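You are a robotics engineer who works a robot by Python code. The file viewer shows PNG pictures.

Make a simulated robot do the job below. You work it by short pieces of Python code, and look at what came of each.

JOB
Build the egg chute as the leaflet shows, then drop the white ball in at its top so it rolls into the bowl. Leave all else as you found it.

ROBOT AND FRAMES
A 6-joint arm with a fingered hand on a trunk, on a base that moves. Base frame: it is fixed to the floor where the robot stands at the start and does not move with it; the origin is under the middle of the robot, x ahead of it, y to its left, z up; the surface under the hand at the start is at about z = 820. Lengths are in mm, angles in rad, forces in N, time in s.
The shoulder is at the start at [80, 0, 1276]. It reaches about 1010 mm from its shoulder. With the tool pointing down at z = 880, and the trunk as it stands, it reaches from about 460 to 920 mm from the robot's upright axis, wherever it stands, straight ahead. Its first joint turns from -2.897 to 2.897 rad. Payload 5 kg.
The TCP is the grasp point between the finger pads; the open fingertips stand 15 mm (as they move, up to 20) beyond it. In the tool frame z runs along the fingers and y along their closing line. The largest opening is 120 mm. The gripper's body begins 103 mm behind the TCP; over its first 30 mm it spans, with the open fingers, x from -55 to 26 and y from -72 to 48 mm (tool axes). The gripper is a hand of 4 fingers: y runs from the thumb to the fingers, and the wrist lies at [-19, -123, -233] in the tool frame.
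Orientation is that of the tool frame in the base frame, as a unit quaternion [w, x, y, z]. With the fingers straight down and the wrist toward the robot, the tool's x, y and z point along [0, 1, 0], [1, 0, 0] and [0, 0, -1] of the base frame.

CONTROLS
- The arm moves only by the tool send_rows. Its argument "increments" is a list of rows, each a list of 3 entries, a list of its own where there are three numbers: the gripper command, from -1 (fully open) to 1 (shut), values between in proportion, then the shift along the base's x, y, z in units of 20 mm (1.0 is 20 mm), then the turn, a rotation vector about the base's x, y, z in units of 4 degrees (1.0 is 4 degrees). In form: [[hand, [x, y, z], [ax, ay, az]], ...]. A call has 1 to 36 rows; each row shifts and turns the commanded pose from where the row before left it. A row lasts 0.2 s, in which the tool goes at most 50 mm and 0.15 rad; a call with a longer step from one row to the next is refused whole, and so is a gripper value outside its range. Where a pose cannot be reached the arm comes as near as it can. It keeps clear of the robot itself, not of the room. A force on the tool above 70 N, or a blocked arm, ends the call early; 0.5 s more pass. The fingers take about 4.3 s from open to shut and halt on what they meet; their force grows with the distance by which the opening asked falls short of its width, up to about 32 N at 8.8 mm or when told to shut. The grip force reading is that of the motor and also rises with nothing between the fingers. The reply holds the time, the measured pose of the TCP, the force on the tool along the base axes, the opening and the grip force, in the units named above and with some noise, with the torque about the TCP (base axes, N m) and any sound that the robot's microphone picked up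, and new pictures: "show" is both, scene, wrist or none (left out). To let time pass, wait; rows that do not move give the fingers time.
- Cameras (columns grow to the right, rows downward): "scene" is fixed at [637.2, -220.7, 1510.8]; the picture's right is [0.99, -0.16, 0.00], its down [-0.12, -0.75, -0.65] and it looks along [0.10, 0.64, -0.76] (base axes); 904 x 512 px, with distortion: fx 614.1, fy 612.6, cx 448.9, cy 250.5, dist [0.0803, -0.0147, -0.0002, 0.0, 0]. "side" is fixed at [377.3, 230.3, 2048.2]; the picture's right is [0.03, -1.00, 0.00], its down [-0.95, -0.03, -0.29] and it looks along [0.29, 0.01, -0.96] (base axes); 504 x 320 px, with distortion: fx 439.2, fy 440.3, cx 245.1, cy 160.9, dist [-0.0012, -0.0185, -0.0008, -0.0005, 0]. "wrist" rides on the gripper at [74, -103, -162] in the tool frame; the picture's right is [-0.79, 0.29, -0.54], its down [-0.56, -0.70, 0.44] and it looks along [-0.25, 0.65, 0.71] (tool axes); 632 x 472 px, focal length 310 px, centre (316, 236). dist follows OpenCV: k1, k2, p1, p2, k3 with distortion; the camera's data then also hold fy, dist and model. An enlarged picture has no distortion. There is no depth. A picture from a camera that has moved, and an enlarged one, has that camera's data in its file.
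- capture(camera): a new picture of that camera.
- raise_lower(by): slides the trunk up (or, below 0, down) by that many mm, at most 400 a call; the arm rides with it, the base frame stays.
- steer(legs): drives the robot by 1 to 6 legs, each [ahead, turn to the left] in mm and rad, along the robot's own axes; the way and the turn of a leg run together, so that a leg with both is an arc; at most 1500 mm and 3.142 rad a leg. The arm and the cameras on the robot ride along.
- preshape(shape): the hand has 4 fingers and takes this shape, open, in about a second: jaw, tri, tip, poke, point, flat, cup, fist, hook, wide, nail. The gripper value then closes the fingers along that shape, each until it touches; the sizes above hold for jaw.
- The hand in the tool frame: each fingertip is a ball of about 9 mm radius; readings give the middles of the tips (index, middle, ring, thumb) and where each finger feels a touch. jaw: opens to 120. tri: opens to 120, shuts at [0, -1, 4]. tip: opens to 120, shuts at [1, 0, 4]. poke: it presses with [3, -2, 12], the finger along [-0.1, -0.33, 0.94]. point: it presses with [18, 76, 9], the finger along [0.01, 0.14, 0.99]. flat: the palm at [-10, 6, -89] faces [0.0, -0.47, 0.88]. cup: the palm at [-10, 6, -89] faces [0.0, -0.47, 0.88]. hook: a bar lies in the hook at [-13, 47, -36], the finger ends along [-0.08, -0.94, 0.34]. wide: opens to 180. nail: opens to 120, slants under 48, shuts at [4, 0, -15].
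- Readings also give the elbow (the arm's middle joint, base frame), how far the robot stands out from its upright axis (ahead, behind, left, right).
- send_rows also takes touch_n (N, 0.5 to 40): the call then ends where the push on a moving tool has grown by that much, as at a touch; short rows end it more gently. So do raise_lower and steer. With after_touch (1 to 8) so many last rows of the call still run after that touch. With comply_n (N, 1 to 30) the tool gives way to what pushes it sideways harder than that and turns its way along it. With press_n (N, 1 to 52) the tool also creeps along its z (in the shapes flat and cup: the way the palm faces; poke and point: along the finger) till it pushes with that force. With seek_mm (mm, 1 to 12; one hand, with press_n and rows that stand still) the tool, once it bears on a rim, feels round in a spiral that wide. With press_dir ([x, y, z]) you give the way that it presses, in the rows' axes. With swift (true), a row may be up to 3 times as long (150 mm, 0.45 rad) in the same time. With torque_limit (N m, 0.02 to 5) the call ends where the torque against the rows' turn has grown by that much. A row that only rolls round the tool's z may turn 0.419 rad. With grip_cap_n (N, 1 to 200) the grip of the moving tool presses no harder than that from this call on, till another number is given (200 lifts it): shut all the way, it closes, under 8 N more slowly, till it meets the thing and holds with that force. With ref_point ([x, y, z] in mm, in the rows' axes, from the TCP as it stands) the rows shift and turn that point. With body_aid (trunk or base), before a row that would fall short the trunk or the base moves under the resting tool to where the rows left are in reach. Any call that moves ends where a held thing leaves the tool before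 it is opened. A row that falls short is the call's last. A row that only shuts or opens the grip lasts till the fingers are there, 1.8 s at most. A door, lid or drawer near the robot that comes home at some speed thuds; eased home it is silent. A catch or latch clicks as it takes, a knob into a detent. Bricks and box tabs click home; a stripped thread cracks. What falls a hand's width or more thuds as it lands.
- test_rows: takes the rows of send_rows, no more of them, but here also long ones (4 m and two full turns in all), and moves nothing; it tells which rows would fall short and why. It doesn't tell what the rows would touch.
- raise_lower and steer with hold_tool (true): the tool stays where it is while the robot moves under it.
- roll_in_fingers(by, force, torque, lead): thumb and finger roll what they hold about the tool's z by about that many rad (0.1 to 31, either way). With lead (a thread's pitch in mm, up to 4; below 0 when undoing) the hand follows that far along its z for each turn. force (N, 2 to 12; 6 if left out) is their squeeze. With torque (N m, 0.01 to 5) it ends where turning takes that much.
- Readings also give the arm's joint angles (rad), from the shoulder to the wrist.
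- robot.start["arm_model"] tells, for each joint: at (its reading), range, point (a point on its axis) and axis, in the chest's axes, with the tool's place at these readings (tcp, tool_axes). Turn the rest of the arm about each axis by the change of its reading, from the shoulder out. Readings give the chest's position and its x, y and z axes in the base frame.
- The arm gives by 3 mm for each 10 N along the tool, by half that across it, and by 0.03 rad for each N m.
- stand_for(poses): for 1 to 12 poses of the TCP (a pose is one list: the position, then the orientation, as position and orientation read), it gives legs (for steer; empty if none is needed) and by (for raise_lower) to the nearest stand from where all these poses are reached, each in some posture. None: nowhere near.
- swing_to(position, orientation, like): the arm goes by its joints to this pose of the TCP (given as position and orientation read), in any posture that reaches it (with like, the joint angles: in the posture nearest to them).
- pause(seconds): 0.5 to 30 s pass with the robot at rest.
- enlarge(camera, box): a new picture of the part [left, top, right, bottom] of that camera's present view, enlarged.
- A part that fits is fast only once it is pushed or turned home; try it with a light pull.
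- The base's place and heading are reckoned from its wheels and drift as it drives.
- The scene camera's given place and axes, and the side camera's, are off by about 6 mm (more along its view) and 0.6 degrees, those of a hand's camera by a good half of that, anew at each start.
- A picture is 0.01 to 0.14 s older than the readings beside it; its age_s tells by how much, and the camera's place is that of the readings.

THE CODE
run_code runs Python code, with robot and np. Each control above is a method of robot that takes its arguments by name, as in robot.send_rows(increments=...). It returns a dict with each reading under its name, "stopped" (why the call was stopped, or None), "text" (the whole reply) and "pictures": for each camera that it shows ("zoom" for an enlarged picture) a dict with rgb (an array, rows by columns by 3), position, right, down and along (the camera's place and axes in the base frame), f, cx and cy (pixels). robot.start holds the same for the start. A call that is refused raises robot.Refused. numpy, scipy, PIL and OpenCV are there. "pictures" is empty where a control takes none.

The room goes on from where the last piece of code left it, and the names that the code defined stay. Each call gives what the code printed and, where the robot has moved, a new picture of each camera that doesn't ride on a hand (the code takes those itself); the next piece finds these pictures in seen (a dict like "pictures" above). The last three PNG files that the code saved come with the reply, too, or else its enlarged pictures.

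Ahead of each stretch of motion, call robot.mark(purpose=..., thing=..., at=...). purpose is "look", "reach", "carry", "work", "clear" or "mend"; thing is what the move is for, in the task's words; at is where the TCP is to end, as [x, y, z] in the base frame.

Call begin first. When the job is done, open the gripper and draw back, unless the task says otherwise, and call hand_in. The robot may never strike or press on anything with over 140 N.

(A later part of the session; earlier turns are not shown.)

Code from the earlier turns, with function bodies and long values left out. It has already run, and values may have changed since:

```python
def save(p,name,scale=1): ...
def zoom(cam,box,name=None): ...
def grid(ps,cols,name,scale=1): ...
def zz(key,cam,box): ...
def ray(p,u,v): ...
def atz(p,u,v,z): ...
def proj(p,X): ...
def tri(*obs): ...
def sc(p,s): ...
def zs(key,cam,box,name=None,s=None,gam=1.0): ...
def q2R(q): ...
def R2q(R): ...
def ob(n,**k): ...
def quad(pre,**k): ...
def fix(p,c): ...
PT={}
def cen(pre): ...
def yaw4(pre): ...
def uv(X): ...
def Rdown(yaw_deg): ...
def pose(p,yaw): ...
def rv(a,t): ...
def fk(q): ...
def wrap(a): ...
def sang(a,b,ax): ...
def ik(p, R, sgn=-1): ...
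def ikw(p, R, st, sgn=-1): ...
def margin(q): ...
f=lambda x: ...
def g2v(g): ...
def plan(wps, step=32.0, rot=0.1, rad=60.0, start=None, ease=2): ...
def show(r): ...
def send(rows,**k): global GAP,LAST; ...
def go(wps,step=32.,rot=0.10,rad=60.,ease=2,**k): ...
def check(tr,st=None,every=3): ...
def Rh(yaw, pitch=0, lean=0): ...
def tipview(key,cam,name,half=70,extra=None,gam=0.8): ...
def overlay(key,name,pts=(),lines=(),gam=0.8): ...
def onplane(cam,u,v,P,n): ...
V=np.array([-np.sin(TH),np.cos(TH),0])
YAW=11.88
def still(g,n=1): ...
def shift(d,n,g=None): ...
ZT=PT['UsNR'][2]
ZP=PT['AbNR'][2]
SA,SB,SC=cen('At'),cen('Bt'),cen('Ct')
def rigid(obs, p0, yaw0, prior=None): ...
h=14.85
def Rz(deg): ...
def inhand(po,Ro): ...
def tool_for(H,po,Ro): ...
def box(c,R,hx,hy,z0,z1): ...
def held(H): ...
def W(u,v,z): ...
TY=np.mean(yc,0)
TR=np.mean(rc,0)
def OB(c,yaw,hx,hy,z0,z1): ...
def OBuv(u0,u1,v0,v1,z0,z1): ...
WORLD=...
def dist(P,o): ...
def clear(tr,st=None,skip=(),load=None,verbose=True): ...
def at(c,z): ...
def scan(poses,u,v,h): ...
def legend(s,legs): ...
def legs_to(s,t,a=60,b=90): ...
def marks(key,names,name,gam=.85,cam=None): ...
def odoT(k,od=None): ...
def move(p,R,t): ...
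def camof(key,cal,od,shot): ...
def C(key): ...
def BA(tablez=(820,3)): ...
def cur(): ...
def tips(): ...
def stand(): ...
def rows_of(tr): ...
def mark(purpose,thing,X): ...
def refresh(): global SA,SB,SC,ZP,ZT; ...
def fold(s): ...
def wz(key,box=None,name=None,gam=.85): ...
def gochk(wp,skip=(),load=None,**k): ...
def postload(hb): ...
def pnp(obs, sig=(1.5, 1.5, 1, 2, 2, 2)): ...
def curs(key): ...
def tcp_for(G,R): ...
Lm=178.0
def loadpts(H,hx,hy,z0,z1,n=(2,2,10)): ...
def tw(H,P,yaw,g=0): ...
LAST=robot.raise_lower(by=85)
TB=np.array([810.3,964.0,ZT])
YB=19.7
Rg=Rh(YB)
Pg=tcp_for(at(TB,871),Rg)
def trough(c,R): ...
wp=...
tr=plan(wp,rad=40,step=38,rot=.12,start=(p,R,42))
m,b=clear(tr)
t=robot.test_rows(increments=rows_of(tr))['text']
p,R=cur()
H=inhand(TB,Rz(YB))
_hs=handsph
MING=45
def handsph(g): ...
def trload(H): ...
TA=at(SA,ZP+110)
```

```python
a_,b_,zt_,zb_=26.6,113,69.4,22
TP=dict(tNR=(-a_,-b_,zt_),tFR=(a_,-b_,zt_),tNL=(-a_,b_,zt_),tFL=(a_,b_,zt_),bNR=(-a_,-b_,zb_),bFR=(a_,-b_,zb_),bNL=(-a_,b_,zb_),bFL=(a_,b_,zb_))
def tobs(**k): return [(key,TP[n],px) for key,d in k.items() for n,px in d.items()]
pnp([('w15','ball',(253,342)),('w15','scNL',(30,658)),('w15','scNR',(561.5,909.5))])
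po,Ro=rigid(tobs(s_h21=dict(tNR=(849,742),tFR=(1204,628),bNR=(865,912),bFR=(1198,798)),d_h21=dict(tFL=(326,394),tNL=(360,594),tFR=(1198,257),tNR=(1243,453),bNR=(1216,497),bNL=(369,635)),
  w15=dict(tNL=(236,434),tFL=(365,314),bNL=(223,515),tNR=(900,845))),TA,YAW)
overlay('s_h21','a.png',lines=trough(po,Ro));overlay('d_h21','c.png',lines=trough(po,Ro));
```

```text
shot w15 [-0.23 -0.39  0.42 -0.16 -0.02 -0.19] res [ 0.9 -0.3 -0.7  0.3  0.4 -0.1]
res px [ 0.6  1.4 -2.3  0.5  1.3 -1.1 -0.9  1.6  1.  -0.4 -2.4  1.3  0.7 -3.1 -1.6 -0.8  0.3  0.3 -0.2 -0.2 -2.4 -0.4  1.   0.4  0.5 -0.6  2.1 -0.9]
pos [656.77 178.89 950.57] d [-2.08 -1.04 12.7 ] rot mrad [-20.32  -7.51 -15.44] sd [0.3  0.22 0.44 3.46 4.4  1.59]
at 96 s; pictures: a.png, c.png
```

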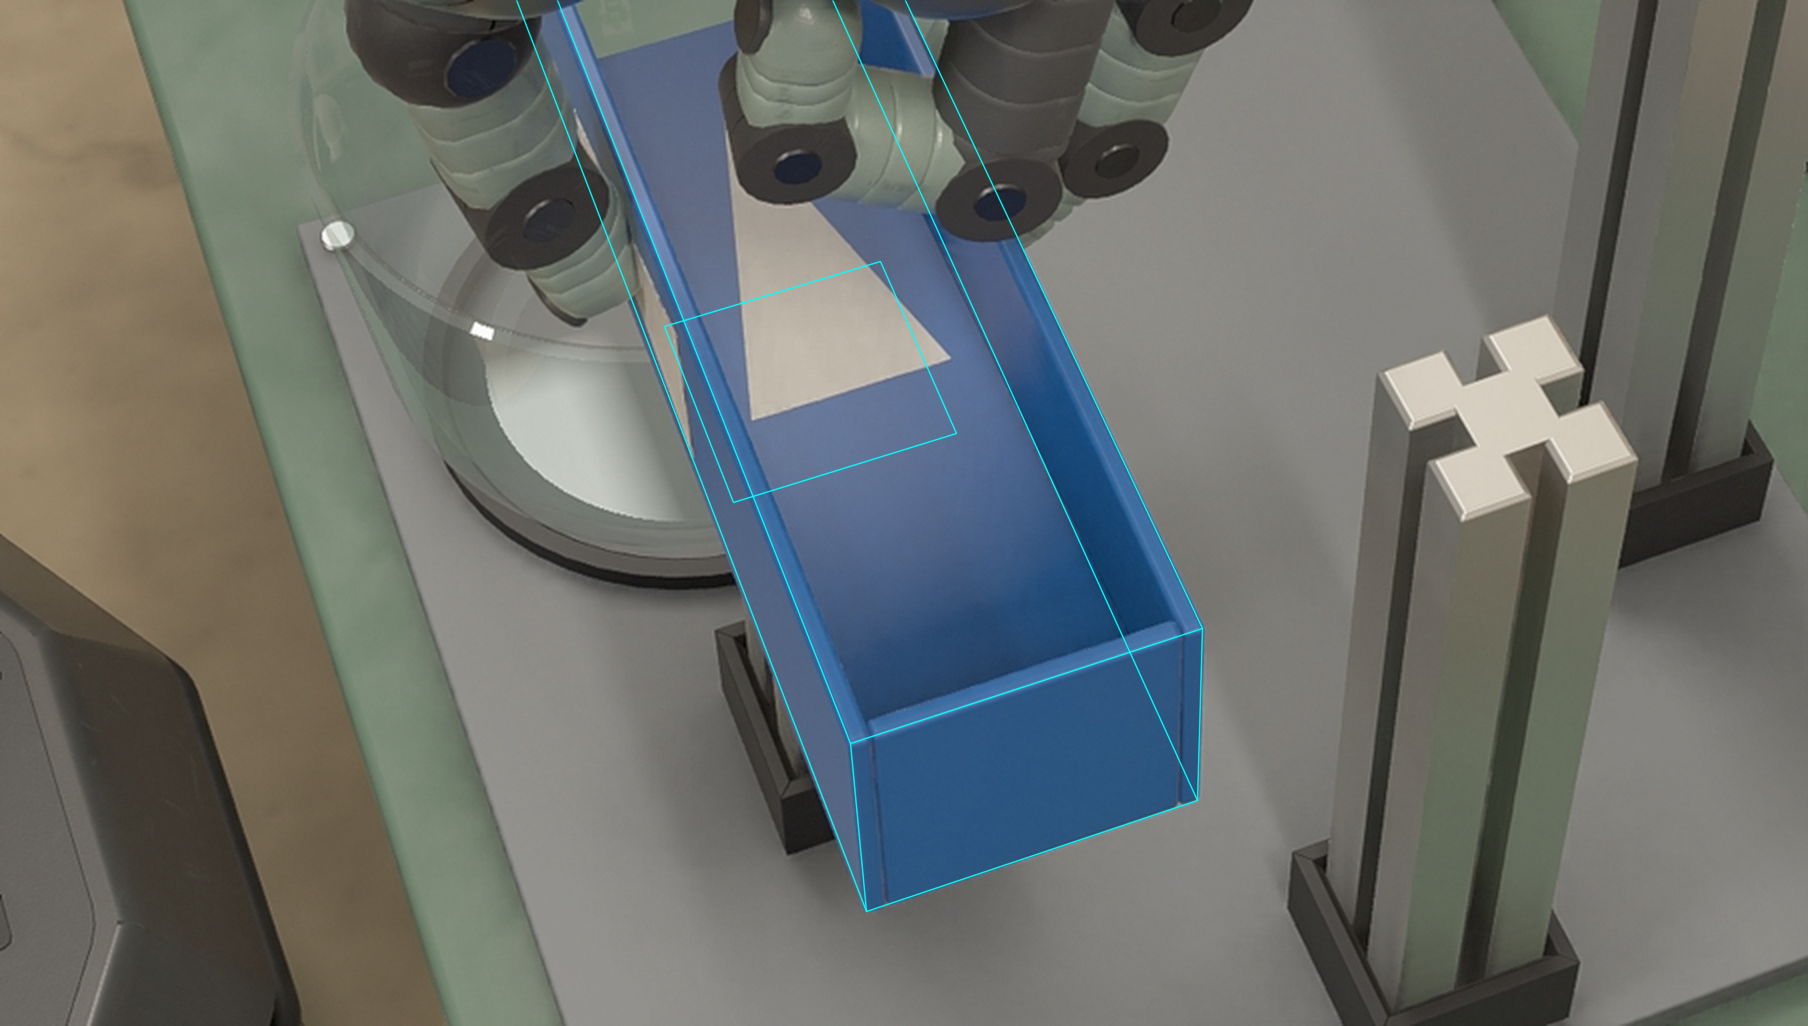

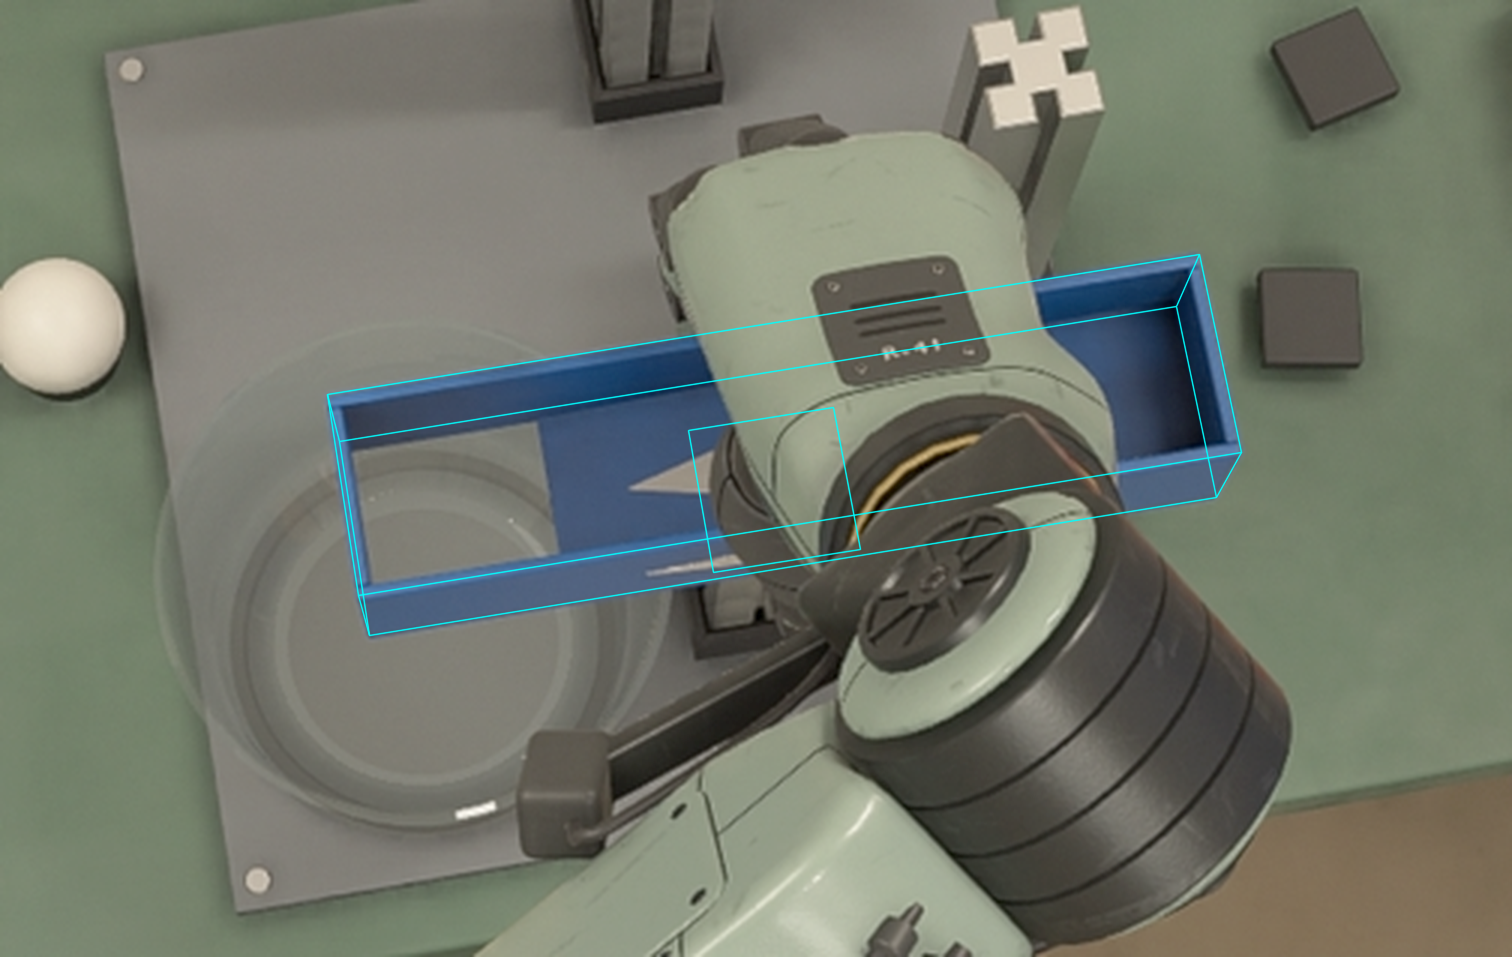

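```python
H=inhand(po,Ro)
def seat(H,T,yaw,thing):
    pt,Rt=tool_for(H,T+[0,0,4],Rz(yaw))
    tr=plan([(pt,Rt,0),(pt-[0,0,13],Rt,0)],step=3.5,rot=.02,rad=2,ease=0)
    send(rows_of(tr),touch_n=4);print(held(H)[0]-T)
    if not LAST['stopped'] and LAST['force'][2]<2:
        mark('work',thing,tool_for(H,T-[0,0,21],Rz(yaw))[0])
        send(shift([0,0,-9],3)+shift([0,0,-14],6),touch_n=16);print(held(H)[0]-T)
seat(H,TA,YAW,'blue trough')
zs('s_h22','scene',[330,240,530,400]);overlay('s_h22','a.png',lines=trough(TA-[0,0,21],Rz(YAW)),gam=.7)
zs('s_h23','scene',[290,160,510,310],'b.png',gam=.7);P23=cur()
```

```text
t 97.8 pos [665.1, 185.2, 980.2] yaw 12.75 z [-0.007, 0.026, -1.0] F [-0.1, 0.3, -1.5] T [-0.01, -0.01, 0.0] gap 43.9 gf 32.4 stop None
    touch: [[10.4, 27.2, 4.7], [-11.4, 26.2, 4.0], -, [0.8, -27.5, 3.3]]
    joints allow a turn about the tool's z of: [2.618, -1.047]
[  1.82  -0.63 -11.1 ]
t 100.1 pos [665.3, 184.9, 971.8] yaw 12.83 z [-0.008, 0.022, -1.0] F [-0.9, 0.6, 1.3] T [0.0, 0.08, -0.01] gap 44.0 gf 32.2 stop stopped in row 9: the force on the tool changed by as much as was asked; the commanded pose now lies on the row's line, as far along as the tool got
    touch: [[11.6, 27.0, 5.0], [-11.6, 26.0, 3.9], -, [0.7, -27.3, 3.1]]
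    joints allow a turn about the tool's z of: [2.618, -1.396]
    stopped in row 9: the force on the tool changed by as much as was asked; the commanded pose now lies on the row's line, as far along as the tool got
[  1.97  -1.17 -19.5 ]
at 100 s; pictures: scene, side, a.png, b.png
```

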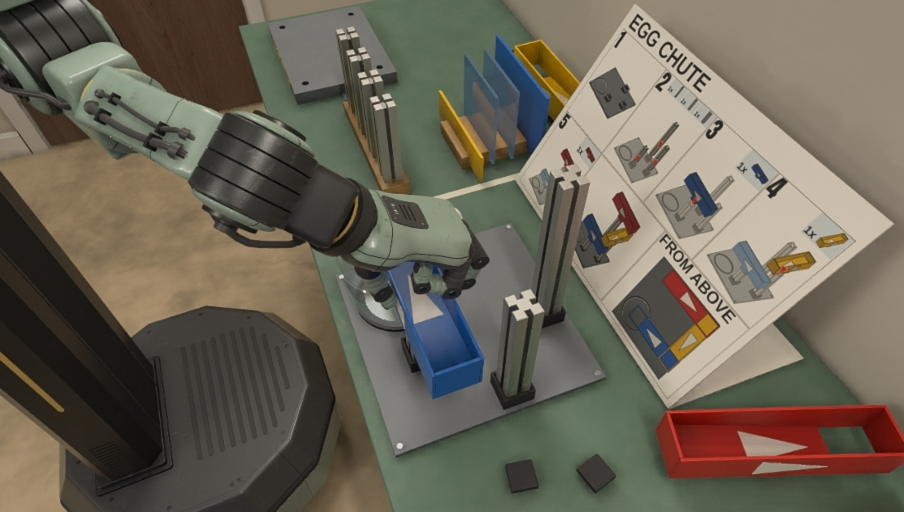

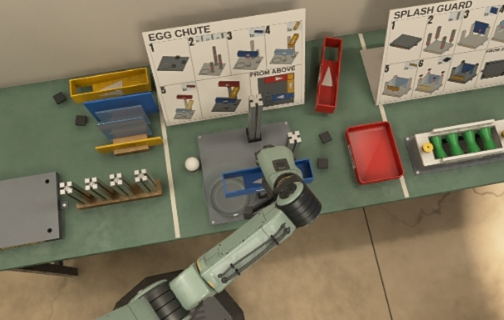

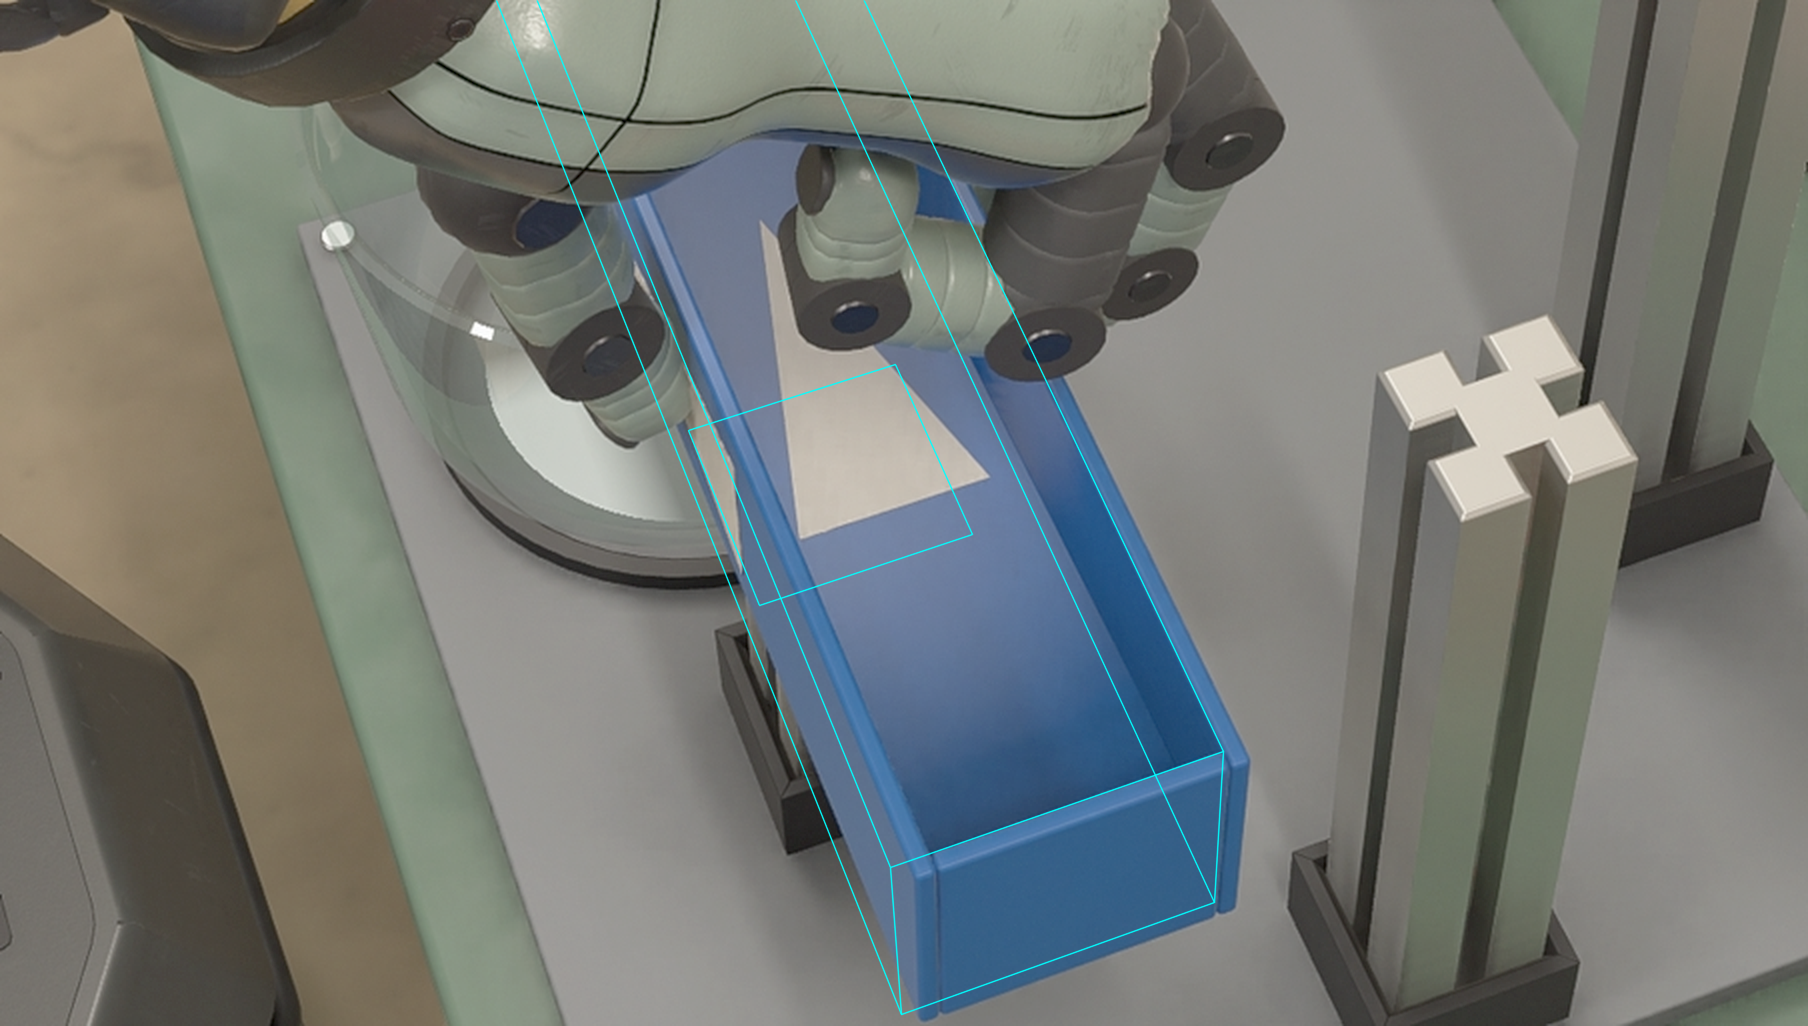

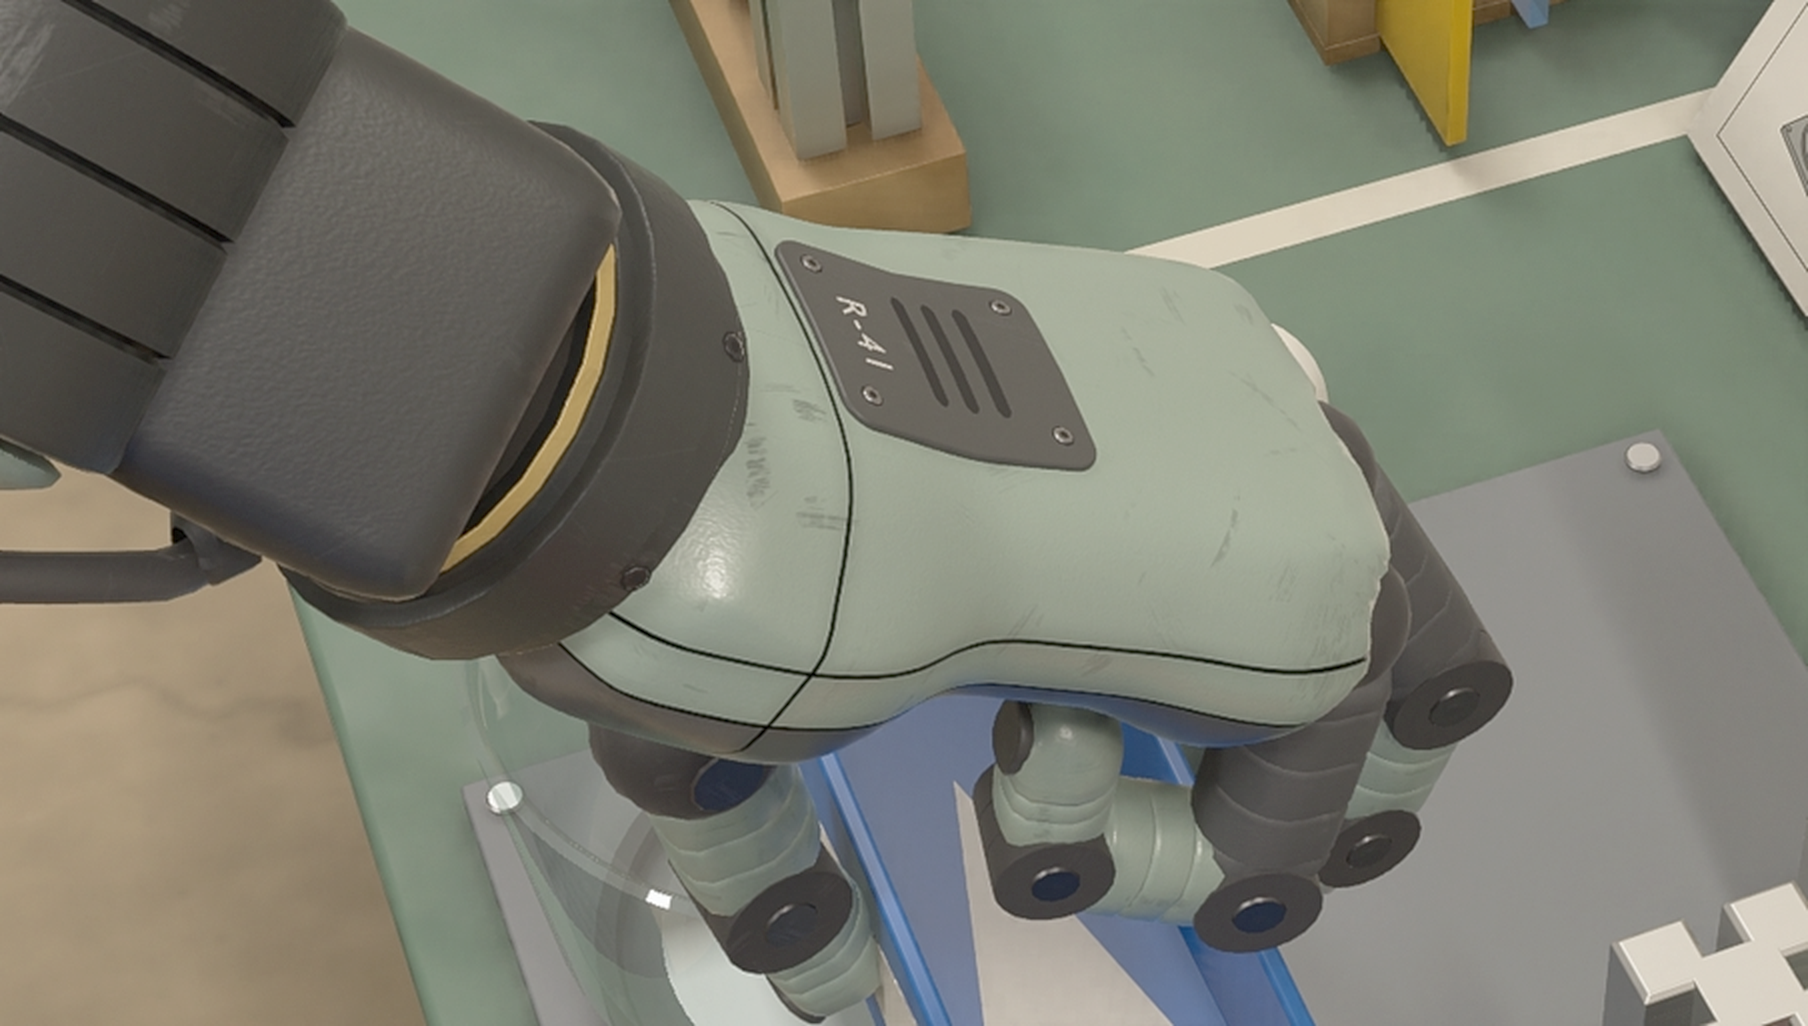

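```python
zs('d_h22','side',[200,130,330,230]);overlay('d_h22','c.png',lines=trough(TA-[0,0,21],Rz(YAW))[:2],gam=.7)
wz('w16',None,'b.png');
```

```text
at 100 s; pictures: c.png, b.png
```

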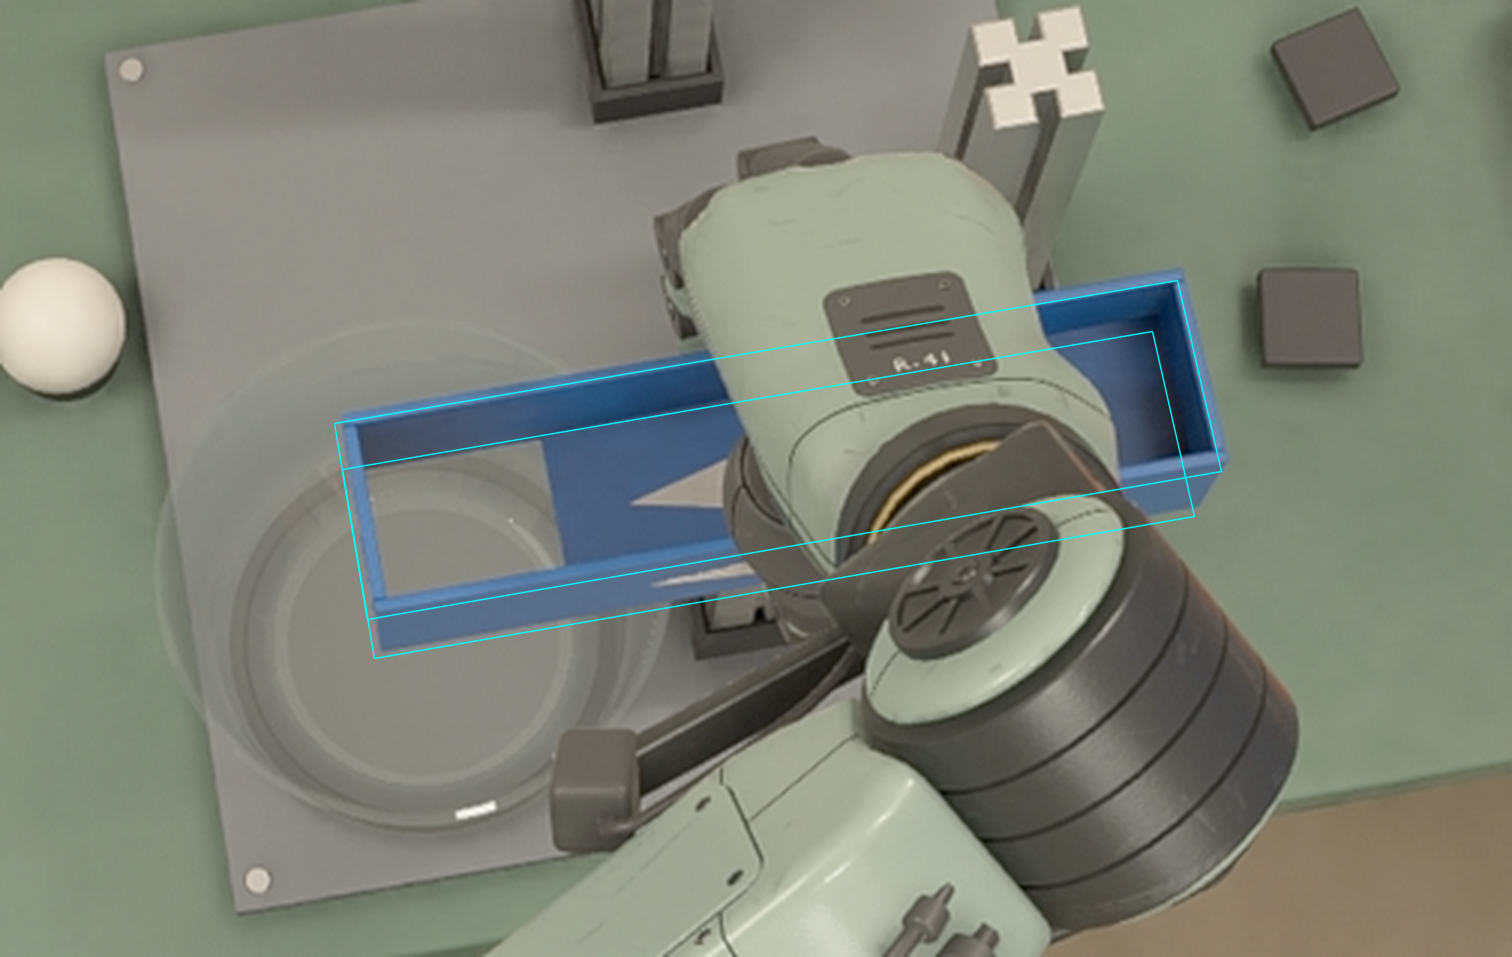

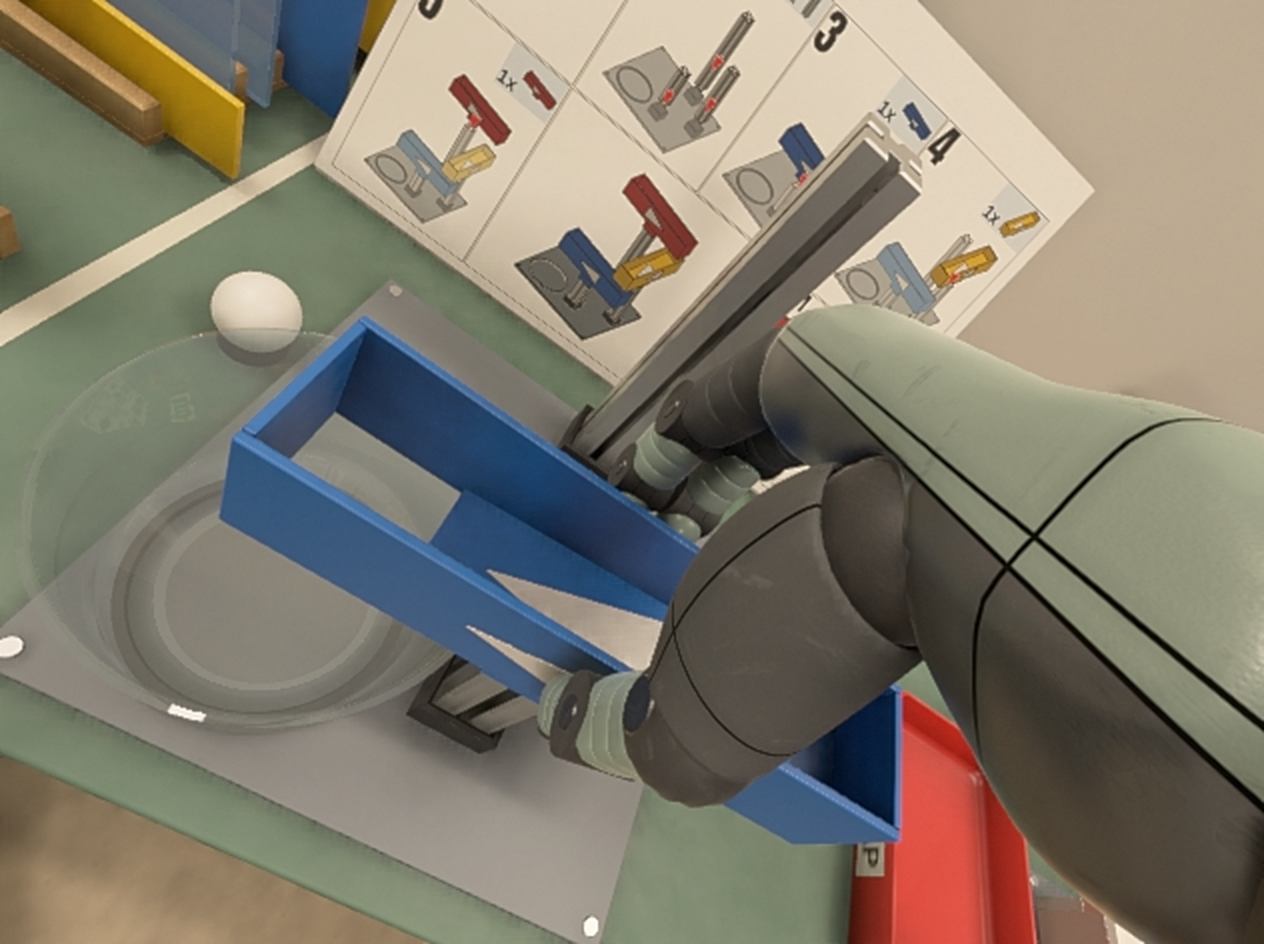

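```python
pnp([('w16','ball',(256,311)),('w16','scNL',(10.5,646)),('w16','scNR',(590.5,926)),('w16','scFL',(395,290))])
po,Ro=rigid(tobs(s_h22=dict(tNR=(917,877),tFR=(1250,762),bNR=(922,1021),bFR=(1237,908)),d_h22=dict(tFL=(342,413),tNL=(374,610),tFR=(1183,269),tNR=(1228,461),bNR=(1198,507),bNL=(380,651)),
  w16=dict(tNL=(233,438),tFL=(364,317),bNL=(220,518),tNR=(900,841))),TA,YAW)
print('panel',uv(PT['panNL']),uv(PT['panNR']),uv(atz(C('d_yel'),316,541,PT['panNL'][2])),uv(atz(C('d_yel'),1182,403,PT['panNL'][2])))
ztt=ZT+zt_
TY,RY=rigid(tobs(d_yel=dict(tFL=(139,254),tNL=(157,464),bNL=(234,550),tFR=(1125,92),tNR=(1151,299),bNR=(1194,390)),s_top=dict(tFL=(1270,358),tNL=(1031,415)),w0_long=dict(tFL=(482,74),tNL=(445,151),bNL=(389,268))),at(TY,ZT),12.55,prior=[9,9,.3,.5,.5,50]);YY=np.degrees(np.arctan2(RY[1,0],RY[0,0]));print(uv(TY),YY)
TR,RR=rigid(tobs(s_red=dict(tFL=(161,335),tNL=(263,694),tFR=(1686,264),bFL=(81,472),bNL=(175,820)),d_red=dict(tFL=(626,781),tNL=(817,807),tFR=(702,89),tNR=(884,112),bFL=(600,846),bNL=(783,872))),at(TR,ZT),83.3,prior=[9,9,.3,.5,.5,50]);YR=np.degrees(np.arctan2(RR[1,0],RR[0,0]));print(uv(TR),YR)
p,R=P23;print('thumb back',R.T@(onplane(C('s_h23'),590,745,p,R[:,0])-p),'knuckle',R.T@(onplane(C('s_h23'),1512,685,p-20*R[:,0],R[:,0])-p))
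for key,pp,yw,pxs in(('s_h2',[616.4,390.8,914.1],-17.15,[(383,75),(392,15)]),('s_h1',[615.8,394,956.3],-17.25,[(338,30)]),('s_h0',[457.3,550.6,1035.2],0,[(263,165),(258,5)])):
    R=Rdown(yw);p=np.array(pp);print(key,[R.T@(onplane(C(key),*px,p,R[:,0])-p) for px in pxs])
WORLD['blue']=OB(SA,YAW,27,113.5,938,987)
def scan2(poses,u,v,hd,zs_=(1440,1500,1535,1558)):
    b=W(u,v,0);print('stand',u,v,hd)
    for k,(p,R) in poses.items():
        out=[]
        for z in zs_:
            m,best=clear([(p,R,45)],[b[0],b[1],np.radians(hd+YAW),z],verbose=False)
            out.append('%5.2f/%4d'%(m,min([v[0] for kk,v in best.items() if kk[0]=='arm'],default=0)) if m>-5 else '     -    ')
        print('  %-6s'%k,' '.join(out))
posesR={'B':(at(SB,1040),Rh(YAW+90,6)),'B_up':(at(SB,1085),Rh(YAW+90,6)),'R':(at(TR,874),Rh(YR,7)),'R_up':(at(TR,1000),Rh(YR,7)),'C':(at(SC,1108),Rh(YAW,7)),'C_up':(at(SC,1160),Rh(YAW,7)),'ball':(at(PT['ball'],848),Rh(YAW)),'drop':(at(SC+85*V,1140),Rh(YAW))}
for c in((230,-200,0),(240,-240,0),(270,-240,0),(290,-200,-30),(290,-140,-50)): scan2(posesR,*c)
scan2({'Y':(at(TY,874),Rh(YY,6))},265,446,1.5)
```

```text
shot w16 [ 0.05 -0.15  0.29 -0.14  0.14 -0.49] res [ 1.6  0.9 -1.5 -0.2  0.5 -0.6  0.2 -0.1]
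res px [-0.7  0.2 -2.1 -1.6  0.6  1.3 -2.2  1.4  0.2  0.6  2.4 -1.  -0.1 -0.7  0.5 -2.2  1.7 -2.4  1.3 -1.6 -1.2 -0.7 -1.2 -1.2 -0.2 -0.6 -2.6 -2.3]
pos [661.22 178.42 917.42] d [  2.37  -1.51 -20.44] rot mrad [8.57 7.79 5.95] sd [0.31 0.22 0.45 3.58 4.63 1.63]
panel [976.19 489.42 955.63] [976.72 305.3  955.44] [980.38 489.31 955.63] [980.73 305.15 955.63]
res px [ 0.6  1.1 -0.4  0.3 -1.6  2.1  0.4  0.5  3.1 -1.4  1.   0.1  1.4  0.4  1.2 -0.2 -1.7 -0.  -0.6 -2.7 -2.  -0.4]
pos [955.97 641.5  820.42] d [ 0.11 -0.1   0.1 ] rot mrad [-0.02 -0.06  0.04] sd [0.21 0.19 0.22 0.49 0.5  1.56]
[1067.56  430.96  820.42] 12.552426801806233
res px [-0.1  0.6  1.4 -0.3 -1.2  1.3  0.3  0.5 -0.  -2.   1.7 -0.6 -1.3 -0.6  1.3 -0.4 -1.9  0.3  1.1  1.7 -0.5  0.9]
pos [1012.84   -5.76  820.42] d [0.05 0.05 0.09] rot mrad [-0.01 -0.11  0.16] sd [0.17 0.14 0.25 0.5  0.49 1.12]
[ 989.96 -214.15  820.42] 83.30901257257582
thumb back [  0.   -63.67 -63.89] knuckle [-20.    73.38 -37.04]
s_h2 [array([ -0.  , -61.37, -60.01]), array([  0.  , -58.32, -70.43])]
s_h1 [array([  0.  , -63.49, -63.03])]
s_h0 [array([  0.  , -63.57, -66.87]), array([  0.  , -56.42, -89.08])]
stand 230 -200 0
  B      -0.03/ 126  0.08/ 159  0.14/ 178  0.19/ 190
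  B_up   -0.10/ 127 -0.00/ 166  0.06/ 188  0.10/ 202
  R           -          -          -          -    
  R_up    0.37/ 119  0.47/ 119  0.28/ 119      -    
  C       0.26/ 113  0.41/ 158  0.50/ 182  0.56/ 198
  C_up    0.14/ 103  0.28/ 153  0.37/ 184  0.43/ 202
  ball    0.76/  35  0.80/  42  0.64/  47  0.50/  48
  drop    0.12/ 114  0.25/ 157  0.33/ 183  0.38/ 201
stand 240 -240 0
  B       0.02/ 135  0.13/ 167  0.19/ 185  0.24/ 196
  B_up   -0.06/ 136  0.04/ 174  0.11/ 196  0.15/ 209
  R       0.32/ 119      -          -          -    
  R_up    0.36/ 119  0.49/ 119  0.49/ 119  0.37/ 119
  C       0.26/ 113  0.40/ 157  0.49/ 182  0.55/ 197
  C_up    0.14/ 105  0.28/ 155  0.36/ 184  0.42/ 203
  ball    0.77/  36  0.66/  44  0.46/  48  0.26/  48
  drop    0.14/ 117  0.26/ 159  0.33/ 185  0.39/ 203
stand 270 -240 0
  B      -0.00/ 129  0.11/ 162  0.18/ 181  0.22/ 192
  B_up   -0.08/ 127  0.02/ 167  0.09/ 189  0.13/ 204
  R       0.56/ 119  0.22/ 119      -          -    
  R_up    0.30/ 119  0.41/ 119  0.49/ 119  0.54/ 119
  C       0.22/ 100  0.36/ 148  0.45/ 173  0.51/ 190
  C_up    0.09/  89  0.24/ 140  0.32/ 172  0.38/ 192
  ball    0.72/  34  0.76/  42  0.60/  47  0.45/  48
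  drop    0.09/ 100  0.21/ 142  0.29/ 169  0.34/ 188
stand 290 -200 -30
  B      -0.01/ 127  0.10/ 161  0.17/ 179  0.22/ 191
  B_up   -0.09/ 125  0.02/ 165  0.08/ 187  0.13/ 202
  R       0.54/ 119  0.35/ 119      -          -    
  R_up    0.28/ 119  0.39/ 119  0.47/ 119  0.52/ 119
  C       0.20/  96  0.35/ 145  0.44/ 171  0.50/ 187
  C_up    0.08/  84  0.22/ 136  0.31/ 169  0.37/ 189
  ball    0.70/  33  0.79/  41  0.63/  46  0.49/  48
  drop    0.07/  95  0.20/ 137  0.27/ 164  0.33/ 183
stand 290 -140 -50
  B      -0.05/ 118  0.06/ 153  0.12/ 172  0.17/ 185
  B_up   -0.13/ 117 -0.02/ 157  0.04/ 180  0.08/ 195
  R       0.46/ 119      -          -          -    
  R_up    0.29/ 119  0.41/ 119  0.49/ 119  0.50/ 119
  C       0.22/  99  0.37/ 148  0.47/ 173  0.53/ 190
  C_up    0.09/  86  0.24/ 139  0.33/ 171  0.39/ 191
  ball    0.71/  32  0.87/  40  0.75/  45  0.63/  48
  drop    0.07/  96  0.20/ 140  0.28/ 167  0.34/ 186
stand 265 446 1.5
  Y       0.89/  44  0.67/  75  0.48/  76  0.29/  76
at 100 s; pictures: none, as the robot has not moved
```

```python
def _hs(g):
    y=g/2+9;pp=min(52.5+.233*g,75);dp=32+.375*g
    S=[[0,-y-1,3,11],[0,-(21+.4*g),-21,12],[0,-47,-62,18],[-35,27,-37,11],[-35,-3,-47,11],
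     [5,28,-98,24],[-35,28,-98,24],[0,-44,-95,21],[-15,-10,-120,42],[-15,-50,-145,40],[-19,-80,-178,45],[74,-103,-162,26]]
    for x in(11,-11): S+=[[x,y,4,10],[x,dp,-8,11],[x,pp,-39,10.5],[x,(pp+36)/2,-62,12]]
    return np.array(S,float)
H=inhand(po,Ro);pt,Rt=tool_for(H,TA-[0,0,22],Rz(YAW))
Rg=Rh(YY,10);Pg=tcp_for(at(TY,870),Rg);ey=Rz(YY)[:,0]
wp=[(pt+[0,0,75],Rt,64),(W(790,260,1075),Rh(YY,4),64),(Pg-20*ey+[0,0,165],Rg,64),(Pg-8*ey+[0,0,48],Rg,64)]
tr=plan(wp,rad=40,step=34,start=(pt,Rt,64));m,b=clear(tr)
if m>0.05:
    send(rows_of(plan([(pt,Rt,0)],step=2,ease=0)));mark('clear','blue trough',pt+[0,0,75]);send(still(64,1));mark('reach','yellow trough',Pg)
    gochk(wp,rad=40,step=34,skip=['blue'])
    wz('w17');overlay('w17','a.png',[PT['panNL'],PT['panNR']],trough(TY,Rz(YY))[:2])
    zs('s_h24','scene',[480,0,640,100]);overlay('s_h24','b.png',list(tips()),trough(TY,Rz(YY))[:2])
    zs('s_h25','scene',[330,240,530,400]);overlay('s_h25','c.png',lines=trough(TA-[0,0,21],Rz(YAW))[:6],gam=.7);
```

```text
joint margin 0.31 at 4 of 24 max dq [0.08 0.05 0.12 0.04 0.1  0.06] [((3, 0), ('hand', 'blue')), ((10, 24), ('hand', 'panel')), ((11, 24), ('hand', 'wall')), ((20, 24), ('hand', 'yellow')), ((28, 0), ('hand', 'p1')), ((34, 0), ('hand', 'bowl')), ((40, 24), ('hand', 'panel2'))]
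t 100.8 pos [662.2, 187.6, 970.1] yaw 12.75 z [0.002, 0.019, -1.0] F [0.6, -0.7, 5.6] T [-0.01, 0.08, -0.03] gap 44.0 gf 31.6 stop None
    touch: [[11.2, 27.6, 5.1], [-10.7, 26.7, 4.3], -, [-0.7, -26.9, 2.6]]
    joints allow a turn about the tool's z of: [2.618, -1.222]
t 103.9 pos [662.5, 187.1, 970.1] yaw 12.75 z [-0.001, 0.018, -1.0] F [-0.5, -0.3, -0.9] T [-0.03, -0.04, 0.0] gap 64.3 gf 0.1 stop None
    mean force: [0.13, -0.23, 0.29]
    joints allow a turn about the tool's z of: [2.618, -1.222]
joint margin 0.31 at 4 of 24 max dq [0.08 0.05 0.12 0.04 0.1  0.06] [((10, 24), ('hand', 'panel')), ((11, 24), ('hand', 'wall')), ((20, 24), ('hand', 'yellow')), ((28, 0), ('hand', 'p1')), ((33, 0), ('hand', 'bowl')), ((40, 24), ('hand', 'panel2'))]
t 109.1 pos [947.7, 645.4, 919.6] yaw 12.69 z [0.167, 0.043, -0.985] F [0.0, 0.2, 0.4] T [0.0, 0.01, -0.01] gap 64.3 gf 0.1 stop None
    joints allow a turn about the tool's z of: [1.396, -0.873]
w17 [854.52 679.9  955.63] -> 346 716
w17 [892.95 499.83 955.44] -> 1046 1080
s_h24 [984.65 656.24 922.43] -> 1052 540
s_h24 [989.72 635.35 921.29] -> 1119 615
s_h24 [934.45 600.42 983.02] -> 894 420
s_h24 [905.64 628.57 909.38] -> 613 756
at 109 s; pictures: scene, side, a.png, b.png, c.png
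```

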